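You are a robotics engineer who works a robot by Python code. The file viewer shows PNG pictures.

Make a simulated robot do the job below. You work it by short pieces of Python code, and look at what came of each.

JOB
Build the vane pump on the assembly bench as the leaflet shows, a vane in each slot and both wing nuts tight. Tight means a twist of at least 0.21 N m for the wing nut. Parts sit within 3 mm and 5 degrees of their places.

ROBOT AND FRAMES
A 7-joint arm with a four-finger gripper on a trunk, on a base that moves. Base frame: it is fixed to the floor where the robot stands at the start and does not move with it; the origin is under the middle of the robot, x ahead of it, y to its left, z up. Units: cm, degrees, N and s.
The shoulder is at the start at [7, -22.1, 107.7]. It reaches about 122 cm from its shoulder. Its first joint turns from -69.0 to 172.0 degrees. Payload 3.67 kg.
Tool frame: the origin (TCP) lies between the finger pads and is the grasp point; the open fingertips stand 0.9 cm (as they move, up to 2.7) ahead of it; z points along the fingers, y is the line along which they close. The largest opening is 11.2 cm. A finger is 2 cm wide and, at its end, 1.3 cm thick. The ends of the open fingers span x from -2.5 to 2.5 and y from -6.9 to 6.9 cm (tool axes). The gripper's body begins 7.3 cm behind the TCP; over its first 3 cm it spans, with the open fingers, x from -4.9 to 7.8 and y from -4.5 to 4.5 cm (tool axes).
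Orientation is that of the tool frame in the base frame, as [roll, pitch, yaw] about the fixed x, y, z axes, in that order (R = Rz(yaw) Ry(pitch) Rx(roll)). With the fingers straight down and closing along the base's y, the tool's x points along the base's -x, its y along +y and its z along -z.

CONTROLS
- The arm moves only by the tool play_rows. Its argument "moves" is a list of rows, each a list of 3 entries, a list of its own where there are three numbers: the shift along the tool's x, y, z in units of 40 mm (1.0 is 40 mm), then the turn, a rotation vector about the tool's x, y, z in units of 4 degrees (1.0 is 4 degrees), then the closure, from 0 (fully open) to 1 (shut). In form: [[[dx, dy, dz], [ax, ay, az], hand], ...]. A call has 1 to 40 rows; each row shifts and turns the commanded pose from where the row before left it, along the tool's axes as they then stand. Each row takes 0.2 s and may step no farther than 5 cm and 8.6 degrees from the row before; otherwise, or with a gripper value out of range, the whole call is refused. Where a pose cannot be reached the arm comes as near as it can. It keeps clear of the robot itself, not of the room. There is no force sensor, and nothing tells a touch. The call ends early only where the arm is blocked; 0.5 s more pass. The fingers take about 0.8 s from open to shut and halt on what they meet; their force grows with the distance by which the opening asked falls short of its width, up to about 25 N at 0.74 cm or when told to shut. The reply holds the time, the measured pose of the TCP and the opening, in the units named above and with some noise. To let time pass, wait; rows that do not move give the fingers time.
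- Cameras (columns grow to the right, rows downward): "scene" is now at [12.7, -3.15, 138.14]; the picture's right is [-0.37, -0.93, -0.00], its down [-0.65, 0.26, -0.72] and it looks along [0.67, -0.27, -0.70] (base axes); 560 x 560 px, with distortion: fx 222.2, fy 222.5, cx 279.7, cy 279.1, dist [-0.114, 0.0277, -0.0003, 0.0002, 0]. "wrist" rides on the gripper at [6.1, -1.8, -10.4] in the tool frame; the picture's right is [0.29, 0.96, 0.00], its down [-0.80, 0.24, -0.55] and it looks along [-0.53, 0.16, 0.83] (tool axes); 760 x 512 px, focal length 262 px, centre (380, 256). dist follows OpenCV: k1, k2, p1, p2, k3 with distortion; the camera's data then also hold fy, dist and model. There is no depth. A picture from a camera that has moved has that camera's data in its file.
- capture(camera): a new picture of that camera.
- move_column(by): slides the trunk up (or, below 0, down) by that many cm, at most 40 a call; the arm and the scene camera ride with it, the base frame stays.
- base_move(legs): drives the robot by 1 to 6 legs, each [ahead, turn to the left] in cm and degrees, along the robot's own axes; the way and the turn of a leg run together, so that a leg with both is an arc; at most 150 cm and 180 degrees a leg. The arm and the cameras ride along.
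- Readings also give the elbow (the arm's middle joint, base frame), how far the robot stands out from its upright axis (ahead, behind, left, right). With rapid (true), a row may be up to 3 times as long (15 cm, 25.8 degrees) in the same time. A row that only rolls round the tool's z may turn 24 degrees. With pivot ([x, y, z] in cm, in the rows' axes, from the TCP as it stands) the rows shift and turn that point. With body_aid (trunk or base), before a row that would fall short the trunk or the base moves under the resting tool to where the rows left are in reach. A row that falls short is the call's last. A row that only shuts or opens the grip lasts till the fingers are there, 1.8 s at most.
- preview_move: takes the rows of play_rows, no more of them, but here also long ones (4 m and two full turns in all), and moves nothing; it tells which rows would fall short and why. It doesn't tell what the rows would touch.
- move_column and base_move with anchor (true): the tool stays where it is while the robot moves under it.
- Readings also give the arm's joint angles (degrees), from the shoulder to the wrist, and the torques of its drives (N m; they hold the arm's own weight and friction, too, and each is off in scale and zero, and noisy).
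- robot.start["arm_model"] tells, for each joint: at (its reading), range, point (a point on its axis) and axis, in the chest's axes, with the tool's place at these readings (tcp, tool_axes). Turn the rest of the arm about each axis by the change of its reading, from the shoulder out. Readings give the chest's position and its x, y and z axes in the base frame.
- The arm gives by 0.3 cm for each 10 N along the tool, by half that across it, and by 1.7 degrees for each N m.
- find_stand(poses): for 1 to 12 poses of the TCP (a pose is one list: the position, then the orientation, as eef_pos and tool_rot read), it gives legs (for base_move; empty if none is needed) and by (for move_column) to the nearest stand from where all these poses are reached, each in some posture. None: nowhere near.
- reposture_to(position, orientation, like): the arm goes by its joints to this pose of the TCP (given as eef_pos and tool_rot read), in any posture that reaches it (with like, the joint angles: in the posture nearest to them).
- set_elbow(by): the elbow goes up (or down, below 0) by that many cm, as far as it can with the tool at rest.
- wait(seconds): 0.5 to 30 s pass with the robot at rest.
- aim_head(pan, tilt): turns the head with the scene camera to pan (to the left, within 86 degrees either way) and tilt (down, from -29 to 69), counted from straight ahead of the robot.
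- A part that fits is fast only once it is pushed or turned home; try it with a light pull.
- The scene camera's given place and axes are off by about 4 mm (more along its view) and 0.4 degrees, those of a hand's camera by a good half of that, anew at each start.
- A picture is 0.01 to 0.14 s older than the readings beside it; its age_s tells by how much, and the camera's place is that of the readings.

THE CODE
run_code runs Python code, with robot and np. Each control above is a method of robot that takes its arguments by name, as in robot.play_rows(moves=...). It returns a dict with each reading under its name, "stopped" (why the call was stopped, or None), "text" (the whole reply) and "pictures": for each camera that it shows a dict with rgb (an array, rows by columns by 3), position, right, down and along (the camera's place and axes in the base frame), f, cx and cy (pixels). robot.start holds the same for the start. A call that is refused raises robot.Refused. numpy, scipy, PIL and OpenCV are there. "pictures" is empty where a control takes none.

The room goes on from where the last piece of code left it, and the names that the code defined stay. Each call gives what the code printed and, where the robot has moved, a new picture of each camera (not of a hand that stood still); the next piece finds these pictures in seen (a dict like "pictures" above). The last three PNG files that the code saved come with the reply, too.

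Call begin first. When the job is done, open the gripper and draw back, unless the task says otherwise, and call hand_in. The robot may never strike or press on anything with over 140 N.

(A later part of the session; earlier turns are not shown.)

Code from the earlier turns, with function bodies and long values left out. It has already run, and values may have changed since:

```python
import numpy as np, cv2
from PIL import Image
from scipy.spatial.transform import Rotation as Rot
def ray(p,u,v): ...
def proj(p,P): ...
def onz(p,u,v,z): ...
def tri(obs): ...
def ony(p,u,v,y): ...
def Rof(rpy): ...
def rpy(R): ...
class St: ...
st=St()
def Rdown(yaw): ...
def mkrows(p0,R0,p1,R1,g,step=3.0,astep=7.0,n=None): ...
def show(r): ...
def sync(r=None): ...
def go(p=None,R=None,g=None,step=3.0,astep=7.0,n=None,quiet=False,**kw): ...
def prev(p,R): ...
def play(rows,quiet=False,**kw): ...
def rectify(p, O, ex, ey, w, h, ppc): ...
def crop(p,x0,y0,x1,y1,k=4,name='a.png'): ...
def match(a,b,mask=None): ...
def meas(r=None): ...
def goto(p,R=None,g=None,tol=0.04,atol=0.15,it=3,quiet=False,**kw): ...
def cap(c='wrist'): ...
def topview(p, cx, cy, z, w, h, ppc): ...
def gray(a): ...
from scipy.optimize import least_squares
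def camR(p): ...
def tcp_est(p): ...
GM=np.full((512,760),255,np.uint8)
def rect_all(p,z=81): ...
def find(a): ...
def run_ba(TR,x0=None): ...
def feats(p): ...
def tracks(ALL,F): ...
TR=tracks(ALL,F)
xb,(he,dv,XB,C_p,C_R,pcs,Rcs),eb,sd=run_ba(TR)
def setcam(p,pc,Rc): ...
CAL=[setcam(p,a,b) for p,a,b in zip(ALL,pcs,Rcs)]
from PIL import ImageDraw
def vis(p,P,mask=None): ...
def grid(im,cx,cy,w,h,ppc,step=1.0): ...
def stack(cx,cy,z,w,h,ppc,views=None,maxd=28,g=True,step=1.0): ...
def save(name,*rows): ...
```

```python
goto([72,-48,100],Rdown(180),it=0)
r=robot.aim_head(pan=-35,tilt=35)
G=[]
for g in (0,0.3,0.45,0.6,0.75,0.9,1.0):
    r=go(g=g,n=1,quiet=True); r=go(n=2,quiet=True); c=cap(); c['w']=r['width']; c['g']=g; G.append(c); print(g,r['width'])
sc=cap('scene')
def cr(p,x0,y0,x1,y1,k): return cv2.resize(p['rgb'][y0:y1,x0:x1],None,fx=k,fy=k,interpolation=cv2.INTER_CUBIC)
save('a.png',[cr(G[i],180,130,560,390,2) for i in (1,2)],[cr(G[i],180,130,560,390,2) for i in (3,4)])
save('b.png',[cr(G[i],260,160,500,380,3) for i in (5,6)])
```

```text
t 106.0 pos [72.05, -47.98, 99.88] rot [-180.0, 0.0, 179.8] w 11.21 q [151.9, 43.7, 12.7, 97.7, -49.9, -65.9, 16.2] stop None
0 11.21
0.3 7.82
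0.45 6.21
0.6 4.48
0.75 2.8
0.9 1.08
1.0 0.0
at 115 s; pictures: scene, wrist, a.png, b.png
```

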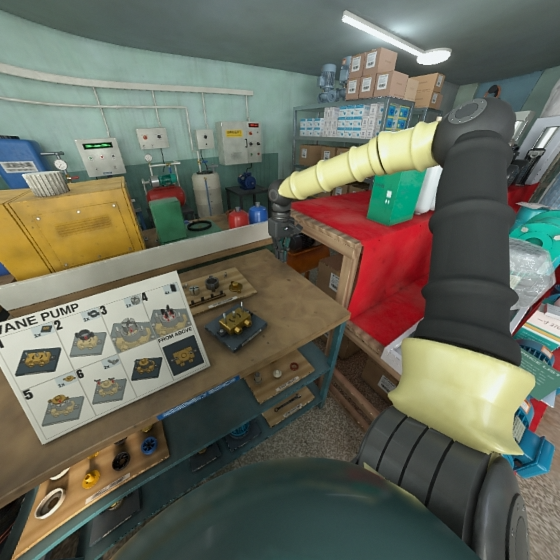

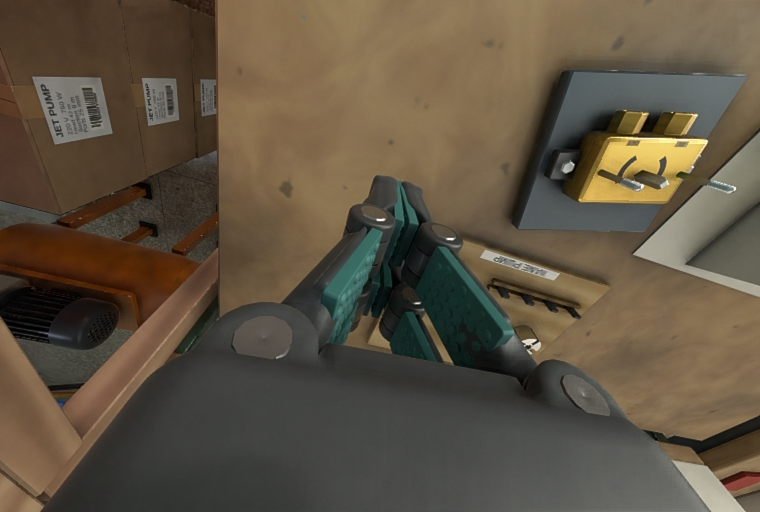

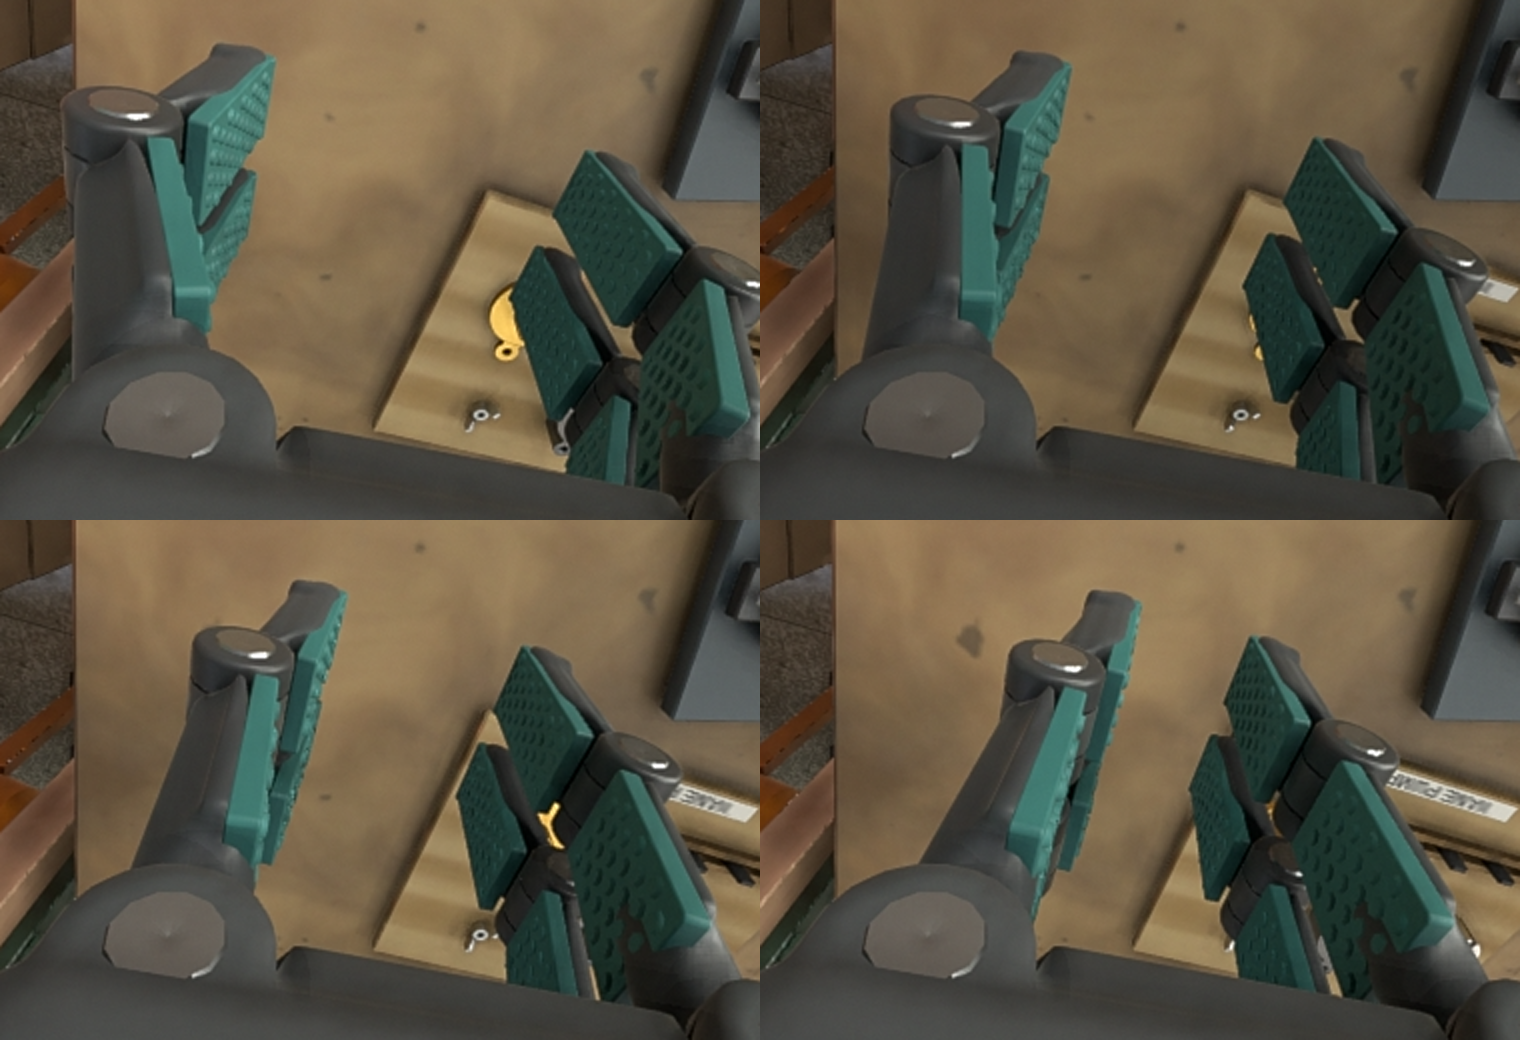

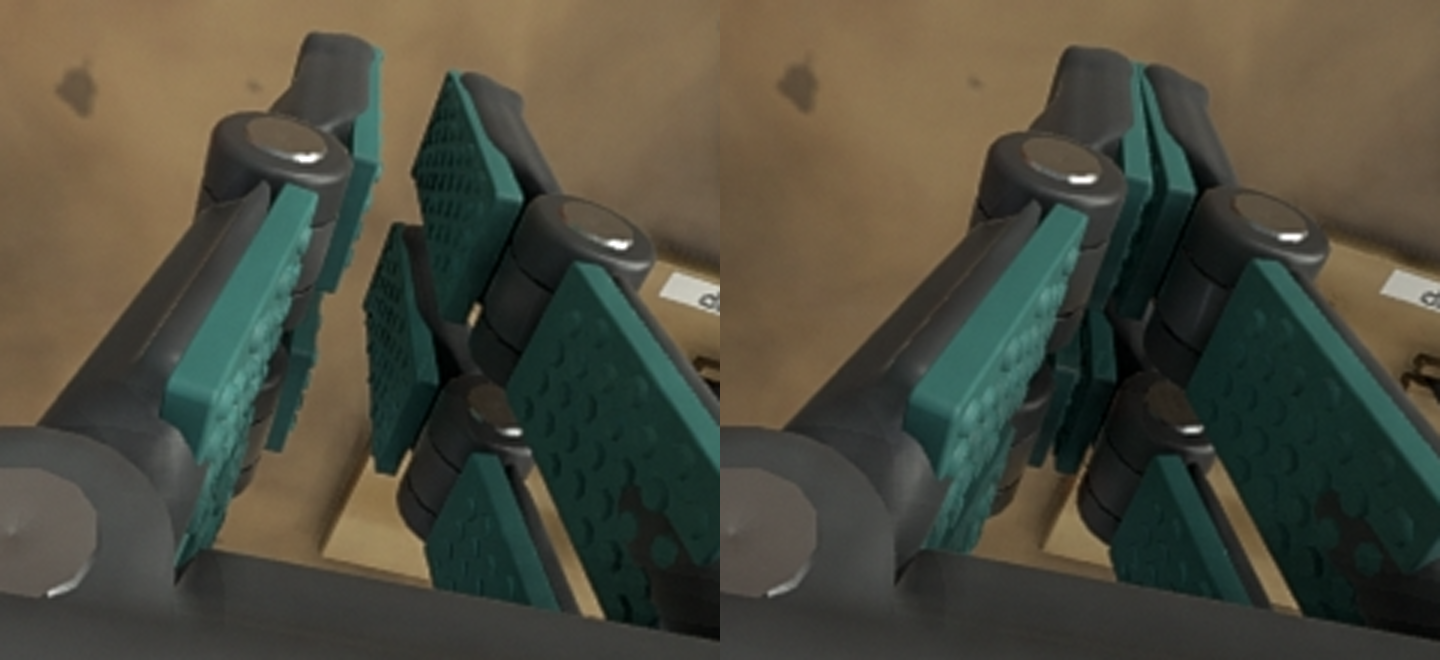

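```python
TC=dict(position=C_p,right=C_R[:,0],down=C_R[:,1],along=C_R[:,2],f=262.,cx=380.,cy=256.)
def mirror(l,r_):
    f=lambda x:np.r_[proj(TC,[x[0],-x[1],x[2]])[0]-l,proj(TC,[x[0],x[1],x[2]])[0]-r_]
    s_=least_squares(f,[2,2,2]);return s_.x,s_.fun
def ony_t(u,v,y): return ony(TC,u,v,y)
A=lambda x,y,ox=0,oy=0:((x-ox+.5)/2-.5+180,(y-oy+.5)/2-.5+130)
B=lambda x,y,ox=0:((x-ox+.5)/3-.5+260,(y+.5)/3-.5+160)
print('open',mirror((270,154),(513,226)),mirror((267,197),(493,256)),mirror((266,218),(482,274)))
print(7.82,mirror(A(275,58),A(586,152)),mirror(A(256,172),A(537,247)),ony_t(*A(553,213),3.91),ony_t(*A(512,297),3.91),ony_t(*A(672,258),3.91),ony_t(*A(613,321),3.91))
print(6.21,mirror(A(1071,64,760),A(1314,139,760)),ony_t(*A(1283,199,760),3.1),ony_t(*A(1270,235,760),3.1))
print(4.48,mirror(A(347,592,0,520),A(524,647,0,520)),ony_t(*A(494,704,0,520),2.24),ony_t(*A(479,744,0,520),2.24),ony_t(*A(457,795,0,520),2.24))
print(2.8,mirror(A(1141,601,760,520),A(1251,637,760,520)))
print(1.08,mirror(B(383,50),B(449,72)),[ony_t(*B(*q),0.54) for q in [(449,72),(413,170),(396,225),(364,305),(497,200),(420,380)]])
print(0,[ony_t(*B(*q,720),0) for q in [(1141,64)]])
crop(G[4],380,170,480,330,8,'a.png')
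```

```text
open (array([2.465, 5.603, 0.667]), array([-0.164,  0.566,  0.193, -0.663])) (array([0.599, 5.618, 0.707]), array([ 0.102, -0.385, -0.118,  0.445])) (array([-0.502,  5.605,  0.682]), array([-0.185,  0.736,  0.213, -0.846]))
7.82 (array([2.44 , 3.949, 2.011]), array([-0.115,  0.389,  0.128, -0.431])) (array([-0.522,  3.965,  1.997]), array([-0.12 ,  0.464,  0.132, -0.508])) [0.587 3.91  1.971] [-2.28   3.91   1.791] [ 2.521  3.91  -2.927] [ 0.713  3.91  -2.583]
6.21 (array([2.432, 3.167, 2.372]), array([-0.172,  0.578,  0.186, -0.626])) [0.597 3.1   2.327] [-0.428  3.1    2.044]
4.48 (array([2.492, 2.308, 2.399]), array([-0.141,  0.471,  0.149, -0.499])) [0.701 2.24  2.551] [-0.495  2.24   2.346] [-2.318  2.24   2.303]
2.8 (array([2.45 , 1.462, 2.604]), array([-0.209,  0.701,  0.217, -0.726]))
1.08 (array([2.453, 0.582, 2.494]), array([-0.104,  0.348,  0.105, -0.353])) [array([2.493, 0.54 , 2.286]), array([0.656, 0.54 , 2.301]), array([-0.348,  0.54 ,  2.043]), array([-2.347,  0.54 ,  2.273]), array([ 2.652,  0.54 , -2.589]), array([ 0.005,  0.54 , -2.667])]
0 [array([2.581, 0.   , 1.954])]
at 115 s; pictures: a.png
```

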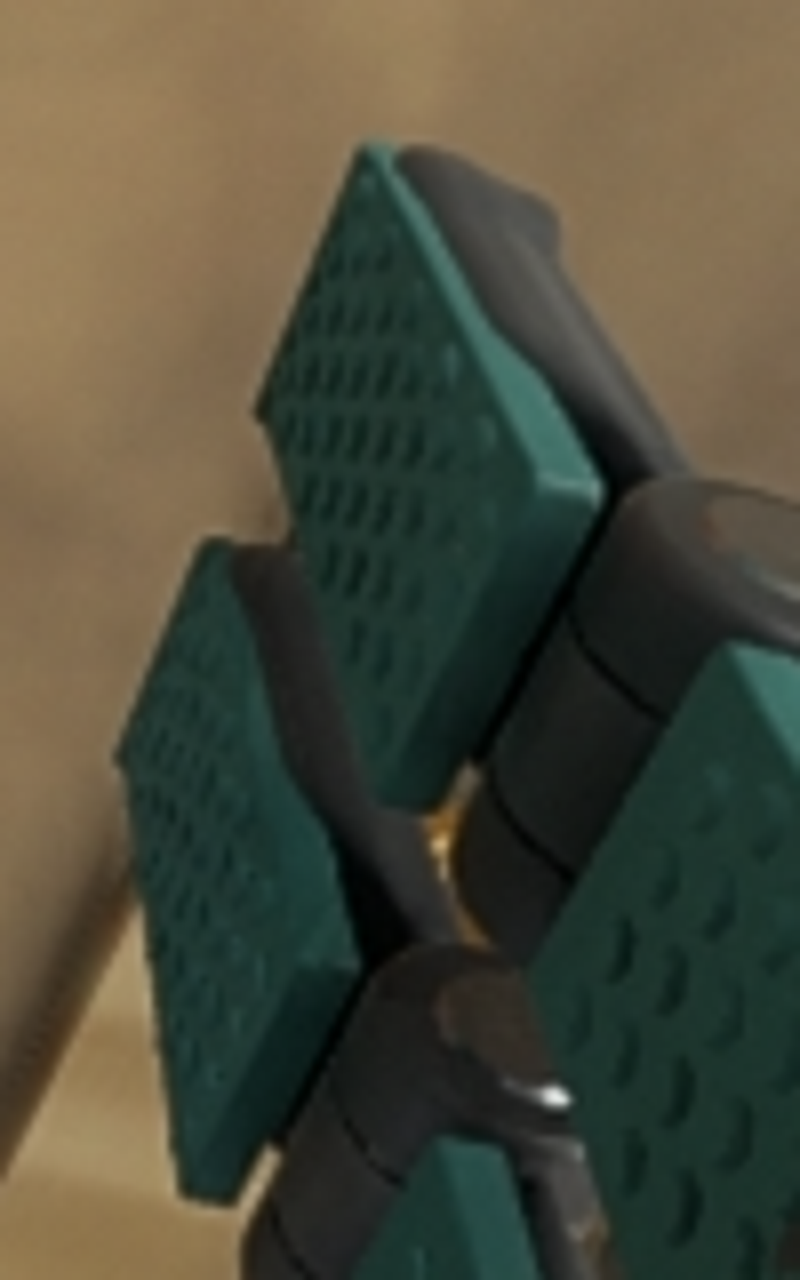

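```python
# map of well-fitted points
MAP=[];k=0
for j,t in enumerate(TR):
    n=len(t[1]);e=np.linalg.norm(eb[k:k+n],axis=1);k+=n
    if np.median(e)<0.35 and (e<0.6).sum()>=3:
        MAP.append((XB[j],np.array([d for d,ee in zip(t[2],e) if ee<0.6])))
MX=np.array([m[0] for m in MAP]);print(len(MAP))
GM_open=GM.copy()
GM=np.full((512,760),255,np.uint8)
cv2.fillPoly(GM,[np.array([(30,512),(160,365),(230,300),(300,300),(325,338),(520,368),(560,355),(612,385),(720,512)])],0)
def loc(p,verbose=True):
    pt,Rt=tcp_est(p)
    q=setcam(p,pt+Rt@C_p,Rt@C_R)
    try: P,uv,d=feats(q)
    except Exception: uv=np.zeros((0,2))
    ok=np.where(vis(q,MX))[0];pu=proj(q,MX);m=[]
    if len(uv):
      for j in ok:
        c=np.where(np.linalg.norm(uv-pu[j],axis=1)<4)[0]
        if len(c):
            D=np.linalg.norm(d[c][:,None]-MAP[j][1][None],axis=2).min(1)
            if D.min()<200: m.append((j,c[D.argmin()]))
    x=np.zeros(6);e=np.zeros(1)
    def pose(x):
        R=Rot.from_rotvec(np.radians(x[3:])).as_matrix()@Rt;return pt+x[:3],R
    if len(m)>=3:
        m=np.array(m)
        def res(x):
            a,R=pose(x);return proj(setcam(p,a+R@C_p,R@C_R),MX[m[:,0]])-uv[m[:,1]]
        for sc in (2,1,.5,.35,.35):
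            w=1/0.4/np.sqrt(1+(np.linalg.norm(res(x),axis=1)/sc)**2)
            x=least_squares(lambda x:np.r_[(res(x)*w[:,None]).ravel(),x/np.array([.045,.045,.045,.05,.05,.05])],x).x
        e=np.linalg.norm(res(x),axis=1)
    a,R=pose(x);q=setcam(p,a+R@C_p,R@C_R);q['tp']=a;q['tR']=R;q['nin']=int((e<0.6).sum()) if len(m)>=3 else 0
    if verbose: print('loc n',len(m),'in',q['nin'],'corr',x,'tcp',a,rpy(R))
    return q
def look(verbose=True):
    return loc(cap(),verbose)
def gw(w): return float(np.clip(1-w/11.21,0,1))
RING=np.array([93.45,-26.08])
go(g=gw(7.6),n=1,quiet=True)
goto([88,-30,96],Rdown(170),it=0)
goto([*RING,89],Rdown(164.8),it=0)
q=look()
save('a.png',[grid(topview(q,*RING,84.0,10,11,80),*RING,10,11,80)])
```

```text
323
t 118.2 pos [88.34, -30.06, 95.7] rot [-179.7, 0.1, 169.8] w 7.61 q [130.7, 24.0, 24.6, 78.0, -38.6, -63.9, 29.0] stop None
t 119.4 pos [93.53, -26.03, 89.16] rot [-180.0, -0.1, 164.8] w 7.61 q [121.6, 18.8, 26.1, 68.8, -36.5, -62.4, 33.0] stop None
loc n 34 in 23 corr [-0.013 -0.003 -0.052 -0.019  0.001 -0.01 ] tcp [ 93.502 -26.087  89.08 ] [-179.983   -0.098  164.795]
at 119 s; pictures: scene, wrist, a.png
```

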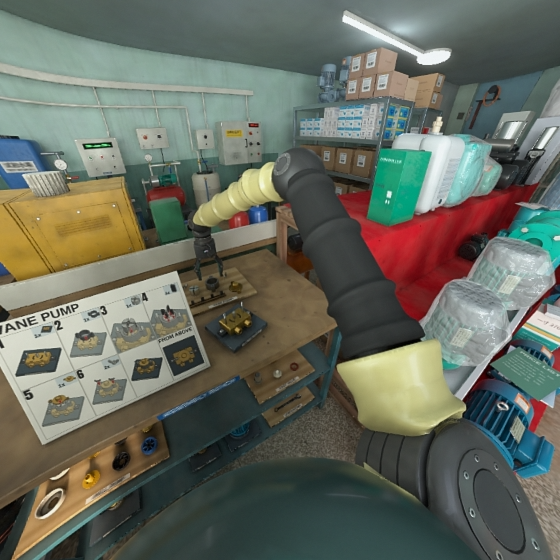

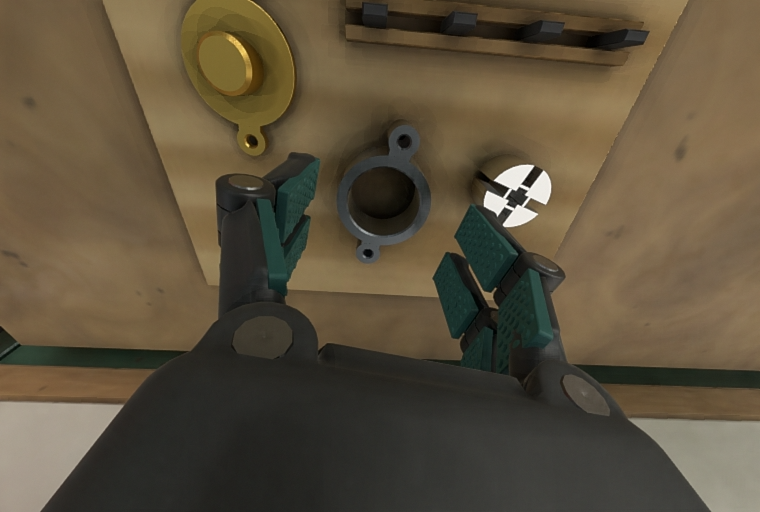

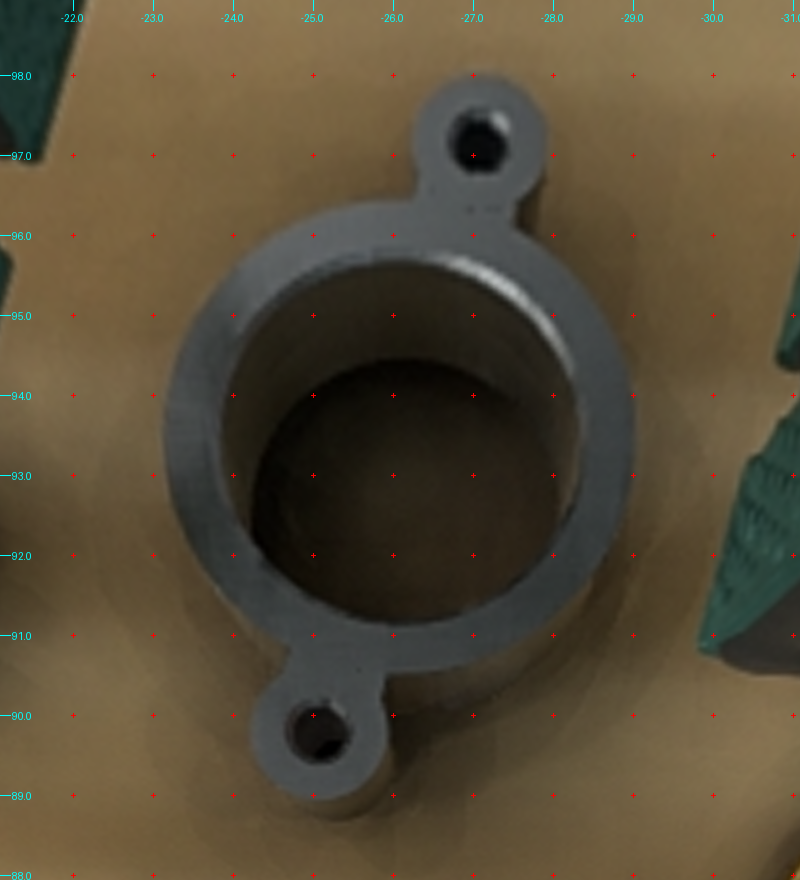

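```python
def nudge(target,q,R=None):
    # shift the commanded pose by what the picture says is left
    d=np.array(target,float)-q['tp']
    Rn=st.R if R is None else (R@q['tR'].T)@st.R
    return go(st.p+d,Rn,quiet=True,step=1.5)
nudge([93.47,-26.08,84.6],q,Rdown(164.8))
q=look()
r=go(g=gw(5.6),n=1); r=go(g=1.0,n=2)
q=look()
save('a.png',[grid(topview(q,*RING,84.0,10,11,80),*RING,10,11,80)])
```

```text
loc n 20 in 12 corr [-0.078 -0.005  0.016 -0.001  0.005 -0.007] tcp [ 93.393 -26.152  84.508] [179.917  -0.099 164.894]
t 120.9 pos [93.51, -26.16, 84.49] rot [-180.0, 0.0, 164.9] w 5.78 q [119.0, 18.5, 25.1, 69.3, -36.6, -58.9, 33.1] stop None
t 121.7 pos [93.52, -26.16, 84.49] rot [-180.0, 0.0, 164.9] w 5.78 q [119.0, 18.5, 25.1, 69.3, -36.6, -58.9, 33.1] stop None
loc n 25 in 9 corr [-0.107 -0.002  0.02  -0.004  0.006 -0.002] tcp [ 93.368 -26.173  84.559] [-179.985   -0.017  164.898]
at 122 s; pictures: scene, wrist, a.png
```

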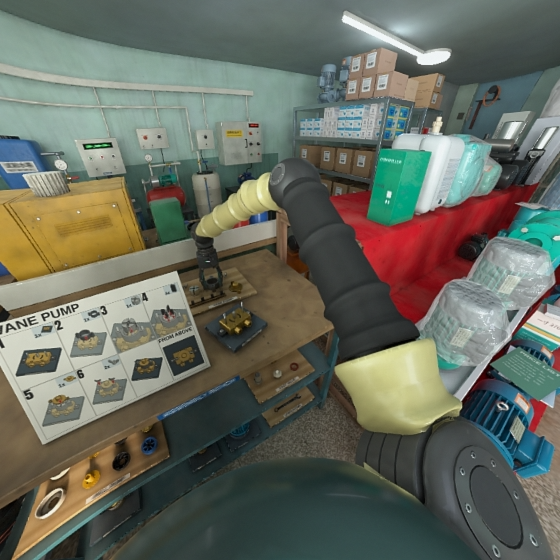

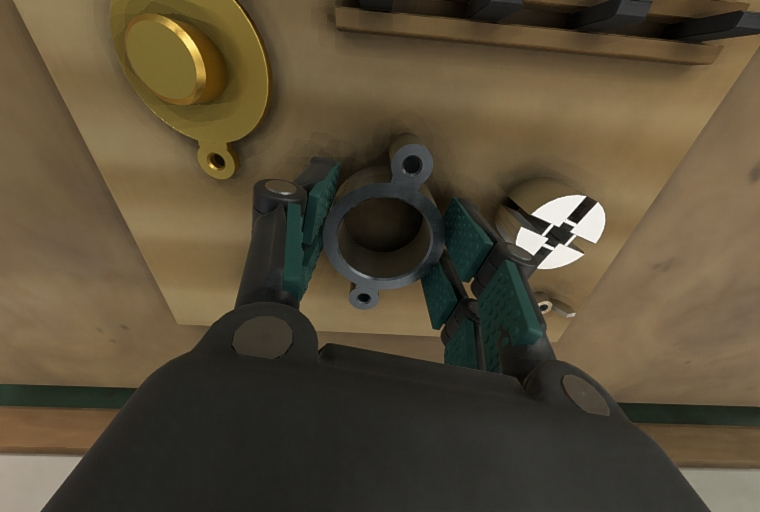

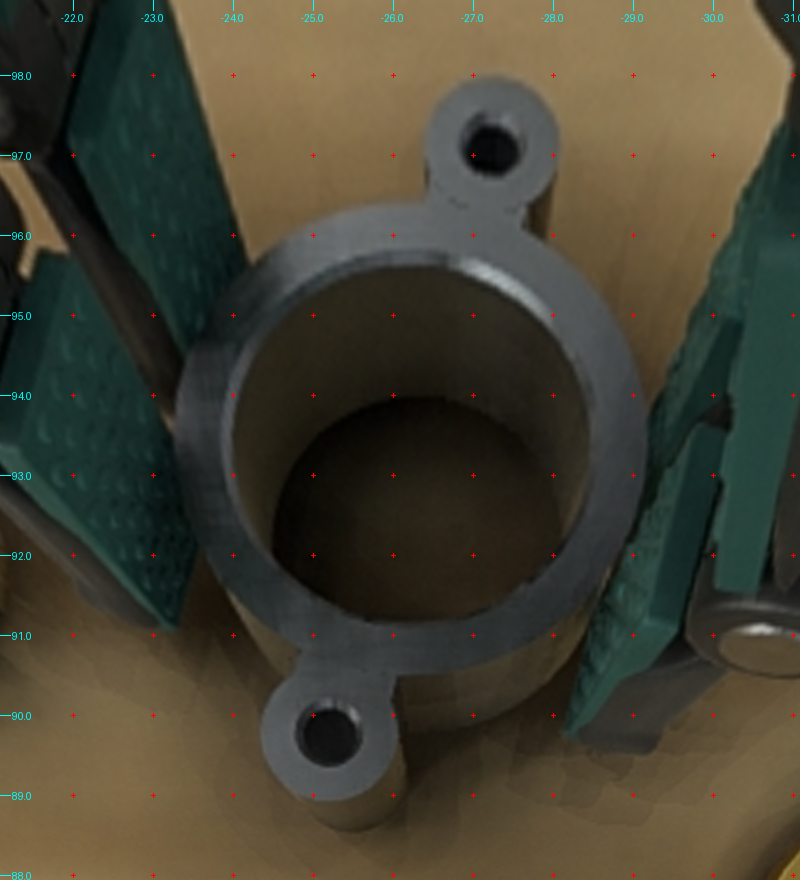

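```python
from scipy.ndimage import map_coordinates,gaussian_filter
def circ(cx,cy,z,r,n=40,a0=0,a1=360):
    a=np.radians(np.linspace(a0,a1,n,endpoint=(a1-a0)<360))
    return np.c_[cx+r*np.cos(a),cy+r*np.sin(a),np.full(n,z)],np.c_[-np.sin(a),np.cos(a),np.zeros(n)]
def seg(a,b,n=10):
    a=np.array(a,float);b=np.array(b,float);t=(np.arange(n)+.5)/n
    return a+t[:,None]*(b-a),np.tile((b-a)/np.linalg.norm(b-a),(n,1))
def cat(*m): return np.vstack([a[0] for a in m]),np.vstack([a[1] for a in m])
def poseR(x): return Rot.from_euler('xyz',[x[4],x[5],x[3]],degrees=True).as_matrix()
def edges(p,P,Tn,rng=3.0,thr=4):
    im=gaussian_filter(p['rgb'].astype(float),(0.6,0.6,0))
    uv=proj(p,P);t=proj(p,P+0.01*Tn)-uv;t/=np.linalg.norm(t,axis=1,keepdims=True);n=np.c_[-t[:,1],t[:,0]]
    s_=np.arange(-rng,rng+.01,0.1)
    gr=0
    for off in (-1,0,1):
        pts=uv[:,None]+s_[None,:,None]*n[:,None]+off*t[:,None]
        f=lambda d:np.stack([map_coordinates(im[...,c],[pts[...,1]+d*n[:,None,1],pts[...,0]+d*n[:,None,0]],order=3,mode='nearest') for c in range(3)],-1)
        gr=gr+(f(.5)-f(-.5))/3
    g=np.linalg.norm(gr,axis=-1)
    gw_=g*np.exp(-0.5*(s_/(rng*1.0))**2)
    ismax=np.zeros_like(g,bool);ismax[:,1:-1]=(g[:,1:-1]>=g[:,:-2])&(g[:,1:-1]>=g[:,2:])
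    k=np.argmax(gw_*ismax,1);gg=g[np.arange(len(k)),k]
    ok=(gg>thr)&ismax[np.arange(len(k)),k]&vis(p,P)
    return uv+s_[k][:,None]*n,n,ok
def fit(views,model,x0,sig,rngs=(4,2.5,1.5),thr=4):
    # x = [x,y,z,yaw,roll,pitch]
    if isinstance(views,dict): views=[views]
    x0=np.array(x0,float);x=x0.copy();sig=np.array(sig,float)
    for rg in rngs:
        R=poseR(x);E=[edges(p,model[0]@R.T+x[:3],model[1]@R.T,rg,thr) for p in views]
        def res(x):
            P=model[0]@poseR(x).T+x[:3]
            return np.concatenate([((proj(p,P)-e[0])*e[1]).sum(1)[e[2]] for p,e in zip(views,E)])
        for sc in (rg/2,0.5,0.4):
            w=1/0.5/np.sqrt(1+(res(x)/sc)**2)
            x=least_squares(lambda x:np.r_[res(x)*w,(x-x0)/sig],x,x_scale=np.minimum(sig,1)).x
    e=res(x)
    print('fit',x,'n',len(e),'med',round(float(np.median(np.abs(e))),2))
    return x
def overlay(p,Ps,box,k=6,cols=((255,0,0),(0,255,0),(0,255,255),(255,0,255),(255,255,0))):
    x0,y0,x1,y1=box
    im=np.ascontiguousarray(cv2.resize(p['rgb'][y0:y1,x0:x1],None,fx=k,fy=k,interpolation=cv2.INTER_CUBIC))
    for i,P in enumerate(Ps):
        for u,v in proj(p,P):
            cv2.circle(im,(int(round((u-x0+.5)*k-.5)),int(round((v-y0+.5)*k-.5))),1,cols[i%len(cols)],-1)
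    return im
def place(model,x): return model[0]@poseR(x).T+np.array(x[:3])
def astool(p): q=dict(TC);q['rgb']=p['rgb'];return q
M_RING=cat(circ(0,0,0,2.94,20,20,70),circ(0,0,0,2.94,20,110,160),circ(0,0,0,2.94,20,200,250),circ(0,0,0,2.94,20,290,340),circ(3.8,0,0,.84,24,-120,120),circ(-3.8,0,0,.84,24,60,300))
xr=fit(CAL[7:9]+[CAL[11]],M_RING,[93.45,-26.08,84,164.8,0,0],[.2,.2,.2,2,.01,.01])
SL=np.array([64.98,-20.46]);SR=np.array([66.93,-27.82]);PC=(SL+SR)/2;PYAW=np.degrees(np.arctan2(*(SL-SR)[::-1]));print(PC,PYAW)
go(st.p+[0,0,2],step=1,quiet=True);go([st.p[0],st.p[1],95.5],quiet=True)
h0=cap()
xh=fit(astool(h0),M_RING,[0,0,0.55,0,0,0],[.3,.3,.2,2,1,1])
go([76,-27,96],Rdown(130),quiet=True)
go([*PC,95],Rdown(PYAW))
q=look()
xh=fit(astool(q),M_RING,xh,[.3,.3,.2,2,1,1])
STUDS=cat(circ(*SL,89.6,.3,16),circ(*SR,89.6,.3,16),circ(*SL,85.27,.3,16),circ(*SR,85.27,.3,16))[0]
save('a.png',[overlay(q,[place(M_RING,xh)@q['tR'].T+q['tp'],STUDS],(300,100,480,320),5)])
```

```text
fit [ 93.449 -26.073  84.089 164.752  -0.001   0.001] n 384 med 0.1
[ 65.955 -24.14 ] 104.83931744267825
fit [-0.07  -0.022  0.497  0.355 -0.021 -0.111] n 127 med 0.1
t 126.6 pos [65.83, -24.16, 95.06] rot [179.8, 0.2, 105.0] w 5.78 q [153.2, 13.4, 7.4, 115.6, -24.0, -40.9, 94.2] stop None
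loc n 31 in 25 corr [ 0.036 -0.021  0.019  0.001 -0.018  0.002] tcp [ 65.936 -24.189  95.131] [179.801   0.194 104.999]
fit [-0.068 -0.023  0.505  0.365 -0.013 -0.035] n 116 med 0.1
at 127 s; pictures: scene, wrist, a.png
```

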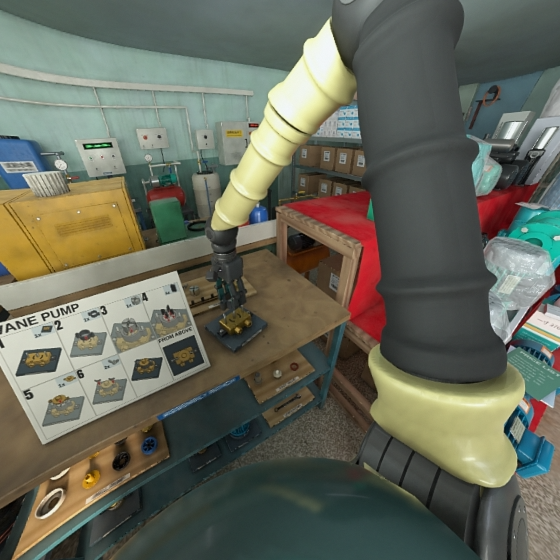

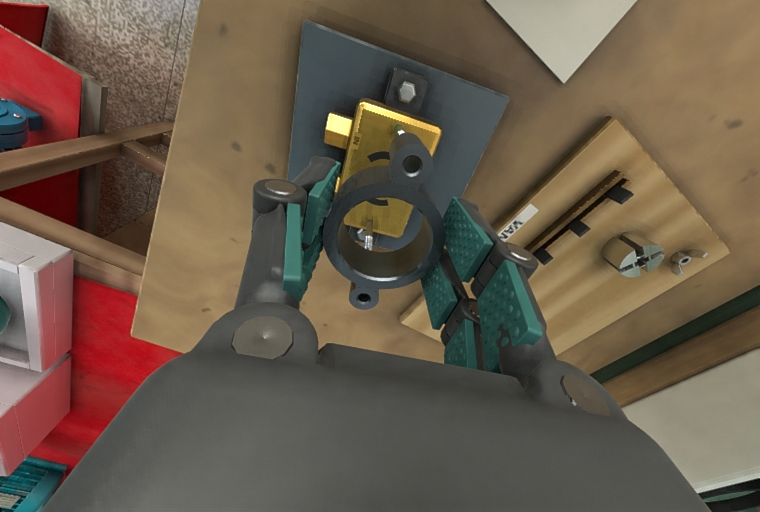

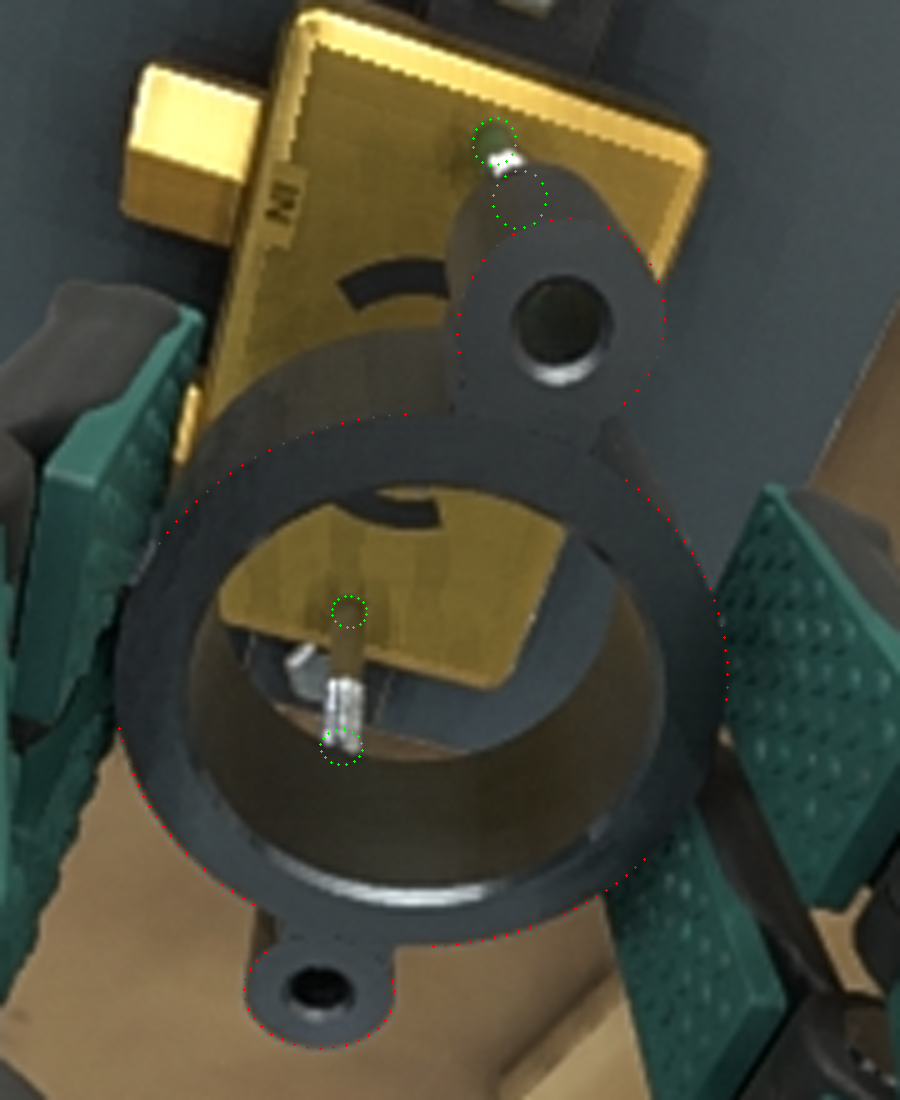

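```python
def toolfor(pdes,yaw,xh):
    R=Rdown(yaw)@poseR(xh).T
    return np.array(pdes,float)-R@xh[:3],R
def servo(p,R,tol=0.03,ztol=0.08,atol=0.2,it=6,q=None):
    for i in range(it+1):
        q=look(False) if (q is None or i>0) else q
        d=p-q['tp'];a=np.degrees(Rot.from_matrix(R@q['tR'].T).as_rotvec())
        print(' err',d,a,'n',q['nin'])
        if i==it or (np.hypot(*d[:2])<tol and abs(d[2])<ztol and np.abs(a).max()<atol): break
        gain=1.0 if i==0 else 0.8
        go(st.p+gain*d,Rot.from_rotvec(np.radians(a*gain)).as_matrix()@st.R,quiet=True,step=1.5)
    return q
pt,Rt=toolfor([*PC,89.7+0.35+2.8],PYAW,xh)
q=servo(pt,Rt,q=q)
print(st.last['joint torques'])
xb_=xh.copy();xb_[2]+=2.8
save('a.png',[overlay(q,[place(M_RING,xh)@q['tR'].T+q['tp'],STUDS,place(M_RING,xb_)@q['tR'].T+q['tp']],(300,100,480,320),5)])
```

```text
err [ 0.023  0.121 -1.776] [0.166 0.264 0.205] n 25
 err [-0.12  -0.013  0.034] [-0.187 -0.265  0.175] n 15
 err [-0.073 -0.064  0.046] [0.07  0.15  0.169] n 19
 err [ 0.013  0.098 -0.056] [0.074 0.134 0.221] n 18
 err [ 0.033 -0.06  -0.029] [ 0.066 -0.402 -0.128] n 14
 err [-0.049 -0.091  0.012] [ 0.061 -0.365 -0.186] n 17
 err [ 0.033 -0.042  0.071] [ 0.024  0.321 -0.189] n 14
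[29.78, -5.26, 4.74, -16.11, 0.15, -0.13, 0.0]
at 130 s; pictures: scene, wrist, a.png
```

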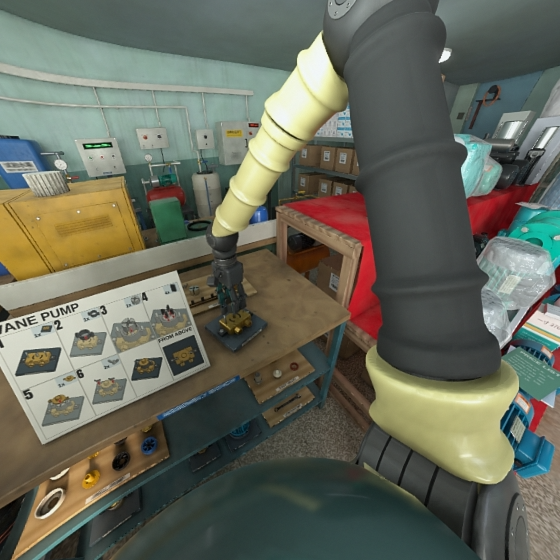

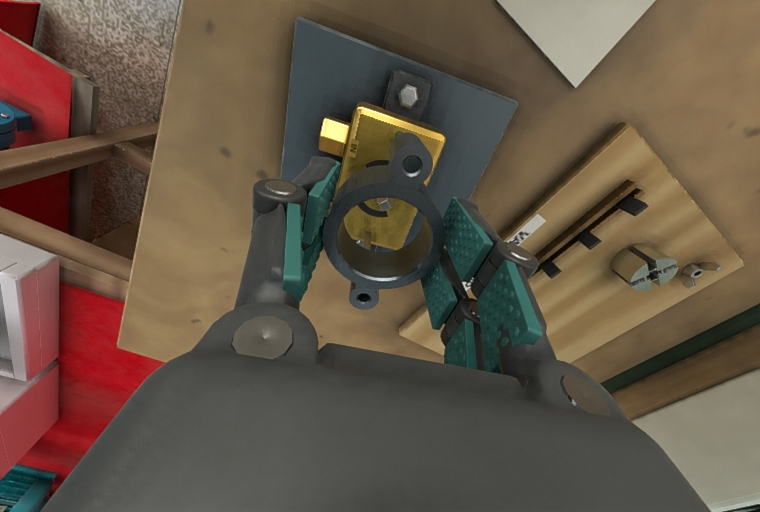

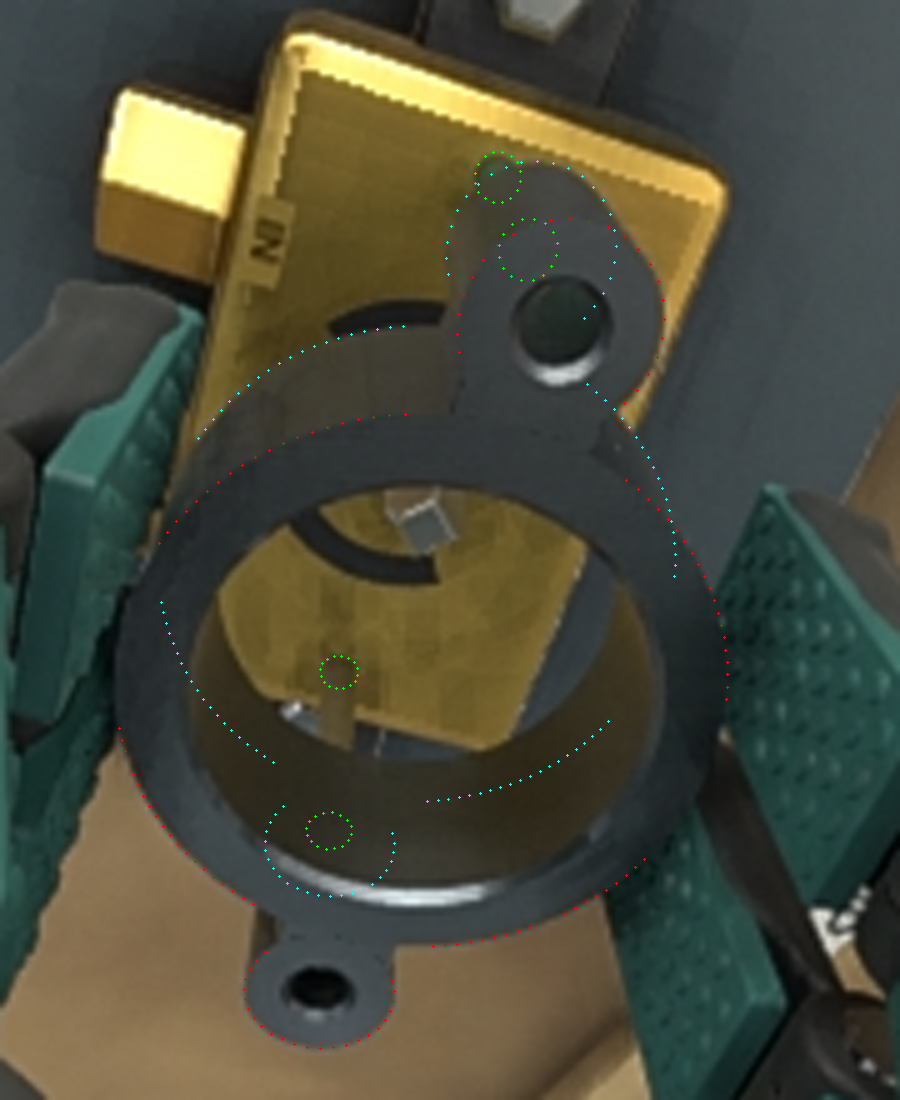

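```python
def servo(p,R,tol=0.035,ztol=0.1,atol=0.45,it=6,q=None,tip=None):
    # tip: tool-frame point that matters
    tip=np.zeros(3) if tip is None else np.array(tip,float)
    for i in range(it+1):
        q=look(False) if (q is None or i>0) else q
        d=(p+R@tip)-(q['tp']+q['tR']@tip);a=np.degrees(Rot.from_matrix(R@q['tR'].T).as_rotvec())
        print(' err',d,a,'n',q['nin'])
        if i==it or (np.hypot(*d[:2])<tol and abs(d[2])<ztol and np.abs(a).max()<atol): break
        gain=1.0 if np.linalg.norm(d)>0.3 else 0.7
        a=np.where(np.abs(a)>atol*0.8,a*(0.7 if np.abs(a).max()<1 else 1),0)
        Rn=Rot.from_rotvec(np.radians(a)).as_matrix()@st.R
        go(st.p+gain*d+(st.R-Rn)@tip,Rn,quiet=True,step=1.5)
    return q
def lower(dz,n,p,R,tip=(0,0,0)):
    tip=np.array(tip,float)
    for i in range(n):
        r=go(st.p-[0,0,dz],quiet=True);q=look(False)
        print('cmdz %.2f'%st.p[2],'z %.2f'%q['tp'][2],'lag %.2f'%(q['tp'][2]-st.p[2]),'xy err',((p+R@tip)-(q['tp']+q['tR']@tip))[:2],'tq',r['joint torques'],'w',r['width'],'n',q['nin'])
    return q
print(st.p)
q=lower(0.3,3,pt,Rt,(0,0,3.3))
xh2=fit(astool(q),M_RING,xh,[.3,.3,.2,2,1,1])
```

```text
[ 65.821 -24.123  93.23 ]
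cmdz 92.93 z 93.06 lag 0.13 xy err [-0.04  0.02] tq [29.72, -6.28, 4.86, -15.38, -0.01, -0.01, 0.04] w 5.78 n 12
cmdz 92.63 z 92.76 lag 0.13 xy err [-0.047  0.001] tq [29.67, -6.09, 4.68, -17.01, 0.09, 0.39, 0.06] w 5.78 n 16
cmdz 92.33 z 92.50 lag 0.17 xy err [-0.054  0.003] tq [30.17, -5.22, 4.34, -16.84, -0.16, 0.19, 0.08] w 5.78 n 16
fit [-0.067 -0.024  0.499  0.352  0.007  0.002] n 117 med 0.1
at 132 s; pictures: scene, wrist
```

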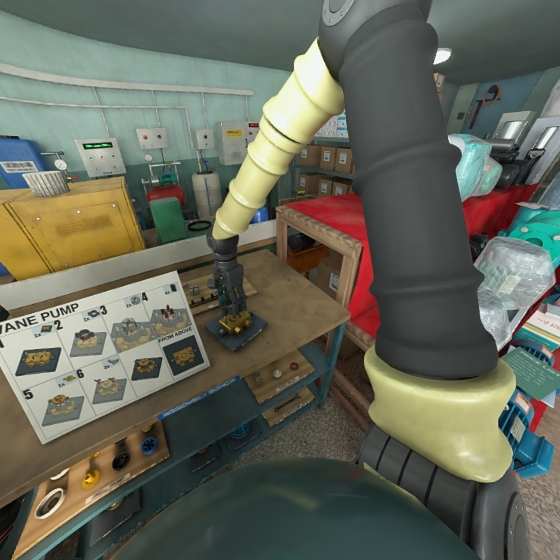

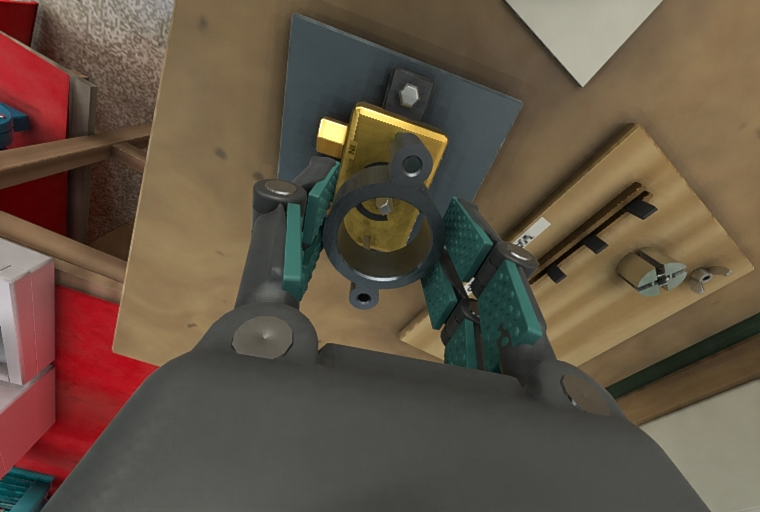

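```python
q=lower(0.6,6,pt,Rt,(0,0,3.3))
xh2=fit(astool(q),M_RING,xh,[.3,.3,.2,2,1,1])
```

```text
cmdz 91.73 z 91.93 lag 0.20 xy err [-0.07   0.011] tq [29.77, -5.36, 3.96, -16.77, -0.17, 0.15, 0.05] w 5.78 n 11
cmdz 91.13 z 91.36 lag 0.23 xy err [-0.047  0.056] tq [30.02, -5.26, 4.26, -16.92, -0.37, 0.23, 0.02] w 5.78 n 12
cmdz 90.53 z 90.75 lag 0.22 xy err [-0.061  0.008] tq [30.05, -4.57, 3.95, -16.02, -0.32, 0.15, 0.0] w 5.78 n 11
cmdz 89.93 z 90.04 lag 0.11 xy err [-0.059 -0.001] tq [30.56, -4.8, 3.62, -18.08, -0.47, 0.52, 0.01] w 5.78 n 11
cmdz 89.33 z 89.48 lag 0.15 xy err [-0.075  0.035] tq [30.04, -4.28, 3.15, -17.64, -0.56, 0.72, -0.03] w 5.78 n 13
cmdz 88.73 z 88.81 lag 0.08 xy err [-0.029  0.053] tq [30.8, -5.86, 3.86, -16.16, -0.33, 0.31, 0.13] w 5.78 n 11
fit [-0.066 -0.026  0.485  0.361  0.021  0.261] n 118 med 0.1
at 136 s; pictures: scene, wrist
```

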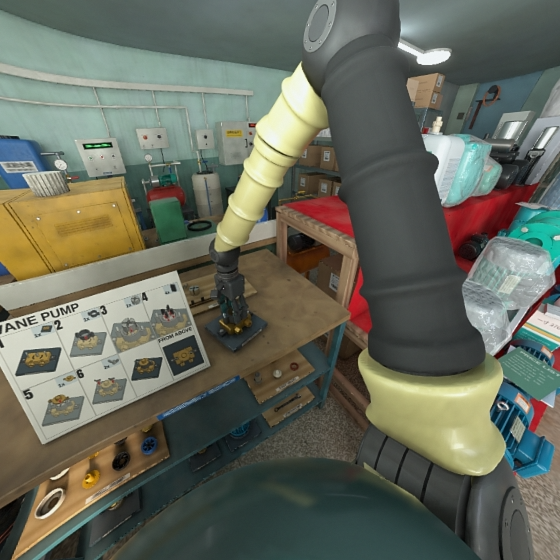

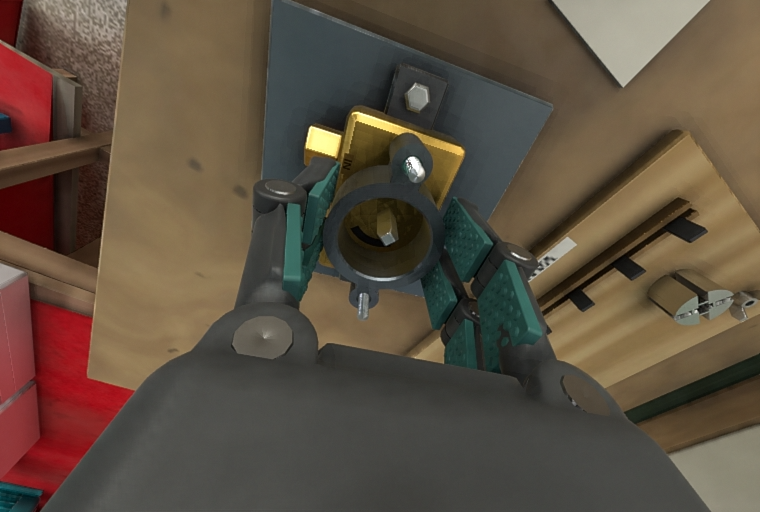

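```python
q=lower(0.2,3,pt,Rt,(0,0,3.3))
go(st.p+[0,0,0.2],quiet=True)
go(g=gw(7.4),n=1)
go(st.p+[0,0,5.5],step=1.5)
q=look()
xr=fit(q,M_RING,[*PC,88.07,PYAW,0,0],[.2,.2,.2,2,1,1])
R1=q
goto([66.5,-24.1,94],Rdown(194.85),it=0);R2=look()
xr=fit([R1,R2],M_RING,[*PC,88.07,PYAW,0,0],[.2,.2,.2,2,1,1])
save('a.png',[grid(topview(R1,*PC,87.9,6,6,110),*PC,6,6,110),grid(topview(R2,*PC,87.9,6,6,110),*PC,6,6,110)])
```

```text
cmdz 88.53 z 88.71 lag 0.18 xy err [-0.05   0.027] tq [31.49, -5.35, 4.02, -15.71, -0.27, 0.51, 0.04] w 5.78 n 14
cmdz 88.33 z 88.57 lag 0.24 xy err [-0.061  0.04 ] tq [29.31, -4.99, 3.67, -15.01, -0.14, 0.5, 0.03] w 5.78 n 18
cmdz 88.13 z 88.55 lag 0.42 xy err [-0.055  0.055] tq [26.37, -5.46, 3.06, -12.4, -0.12, 0.5, 0.02] w 5.78 n 15
t 138.1 pos [65.95, -24.08, 88.49] rot [180.0, 0.0, 105.4] w 7.34 q [147.2, 12.4, 6.5, 116.4, -25.4, -34.0, 94.9] stop None
t 139.3 pos [65.85, -24.08, 93.94] rot [179.8, 0.0, 105.3] w 7.34 q [152.2, 13.4, 7.4, 115.9, -24.2, -39.6, 94.1] stop None
loc n 11 in 5 corr [-0.011  0.006  0.022  0.001 -0.004  0.005] tcp [ 65.87  -24.077  93.961] [179.789   0.003 105.312]
fit [ 65.991 -24.186  88.068 105.038  -0.083  -0.266] n 115 med 0.11
t 142.4 pos [66.73, -24.1, 94.0] rot [180.0, 0.2, -165.2] w 7.34 q [146.3, 31.4, 23.3, 114.7, -50.9, -52.7, 26.5] stop None
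loc n 49 in 37 corr [-0.049  0.006  0.027 -0.01   0.005 -0.005] tcp [ 66.592 -24.112  94.014] [-179.97     0.185 -165.208]
fit [ 65.99  -24.191  88.053 105.023  -0.125  -0.231] n 242 med 0.12
at 142 s; pictures: scene, wrist, a.png
```

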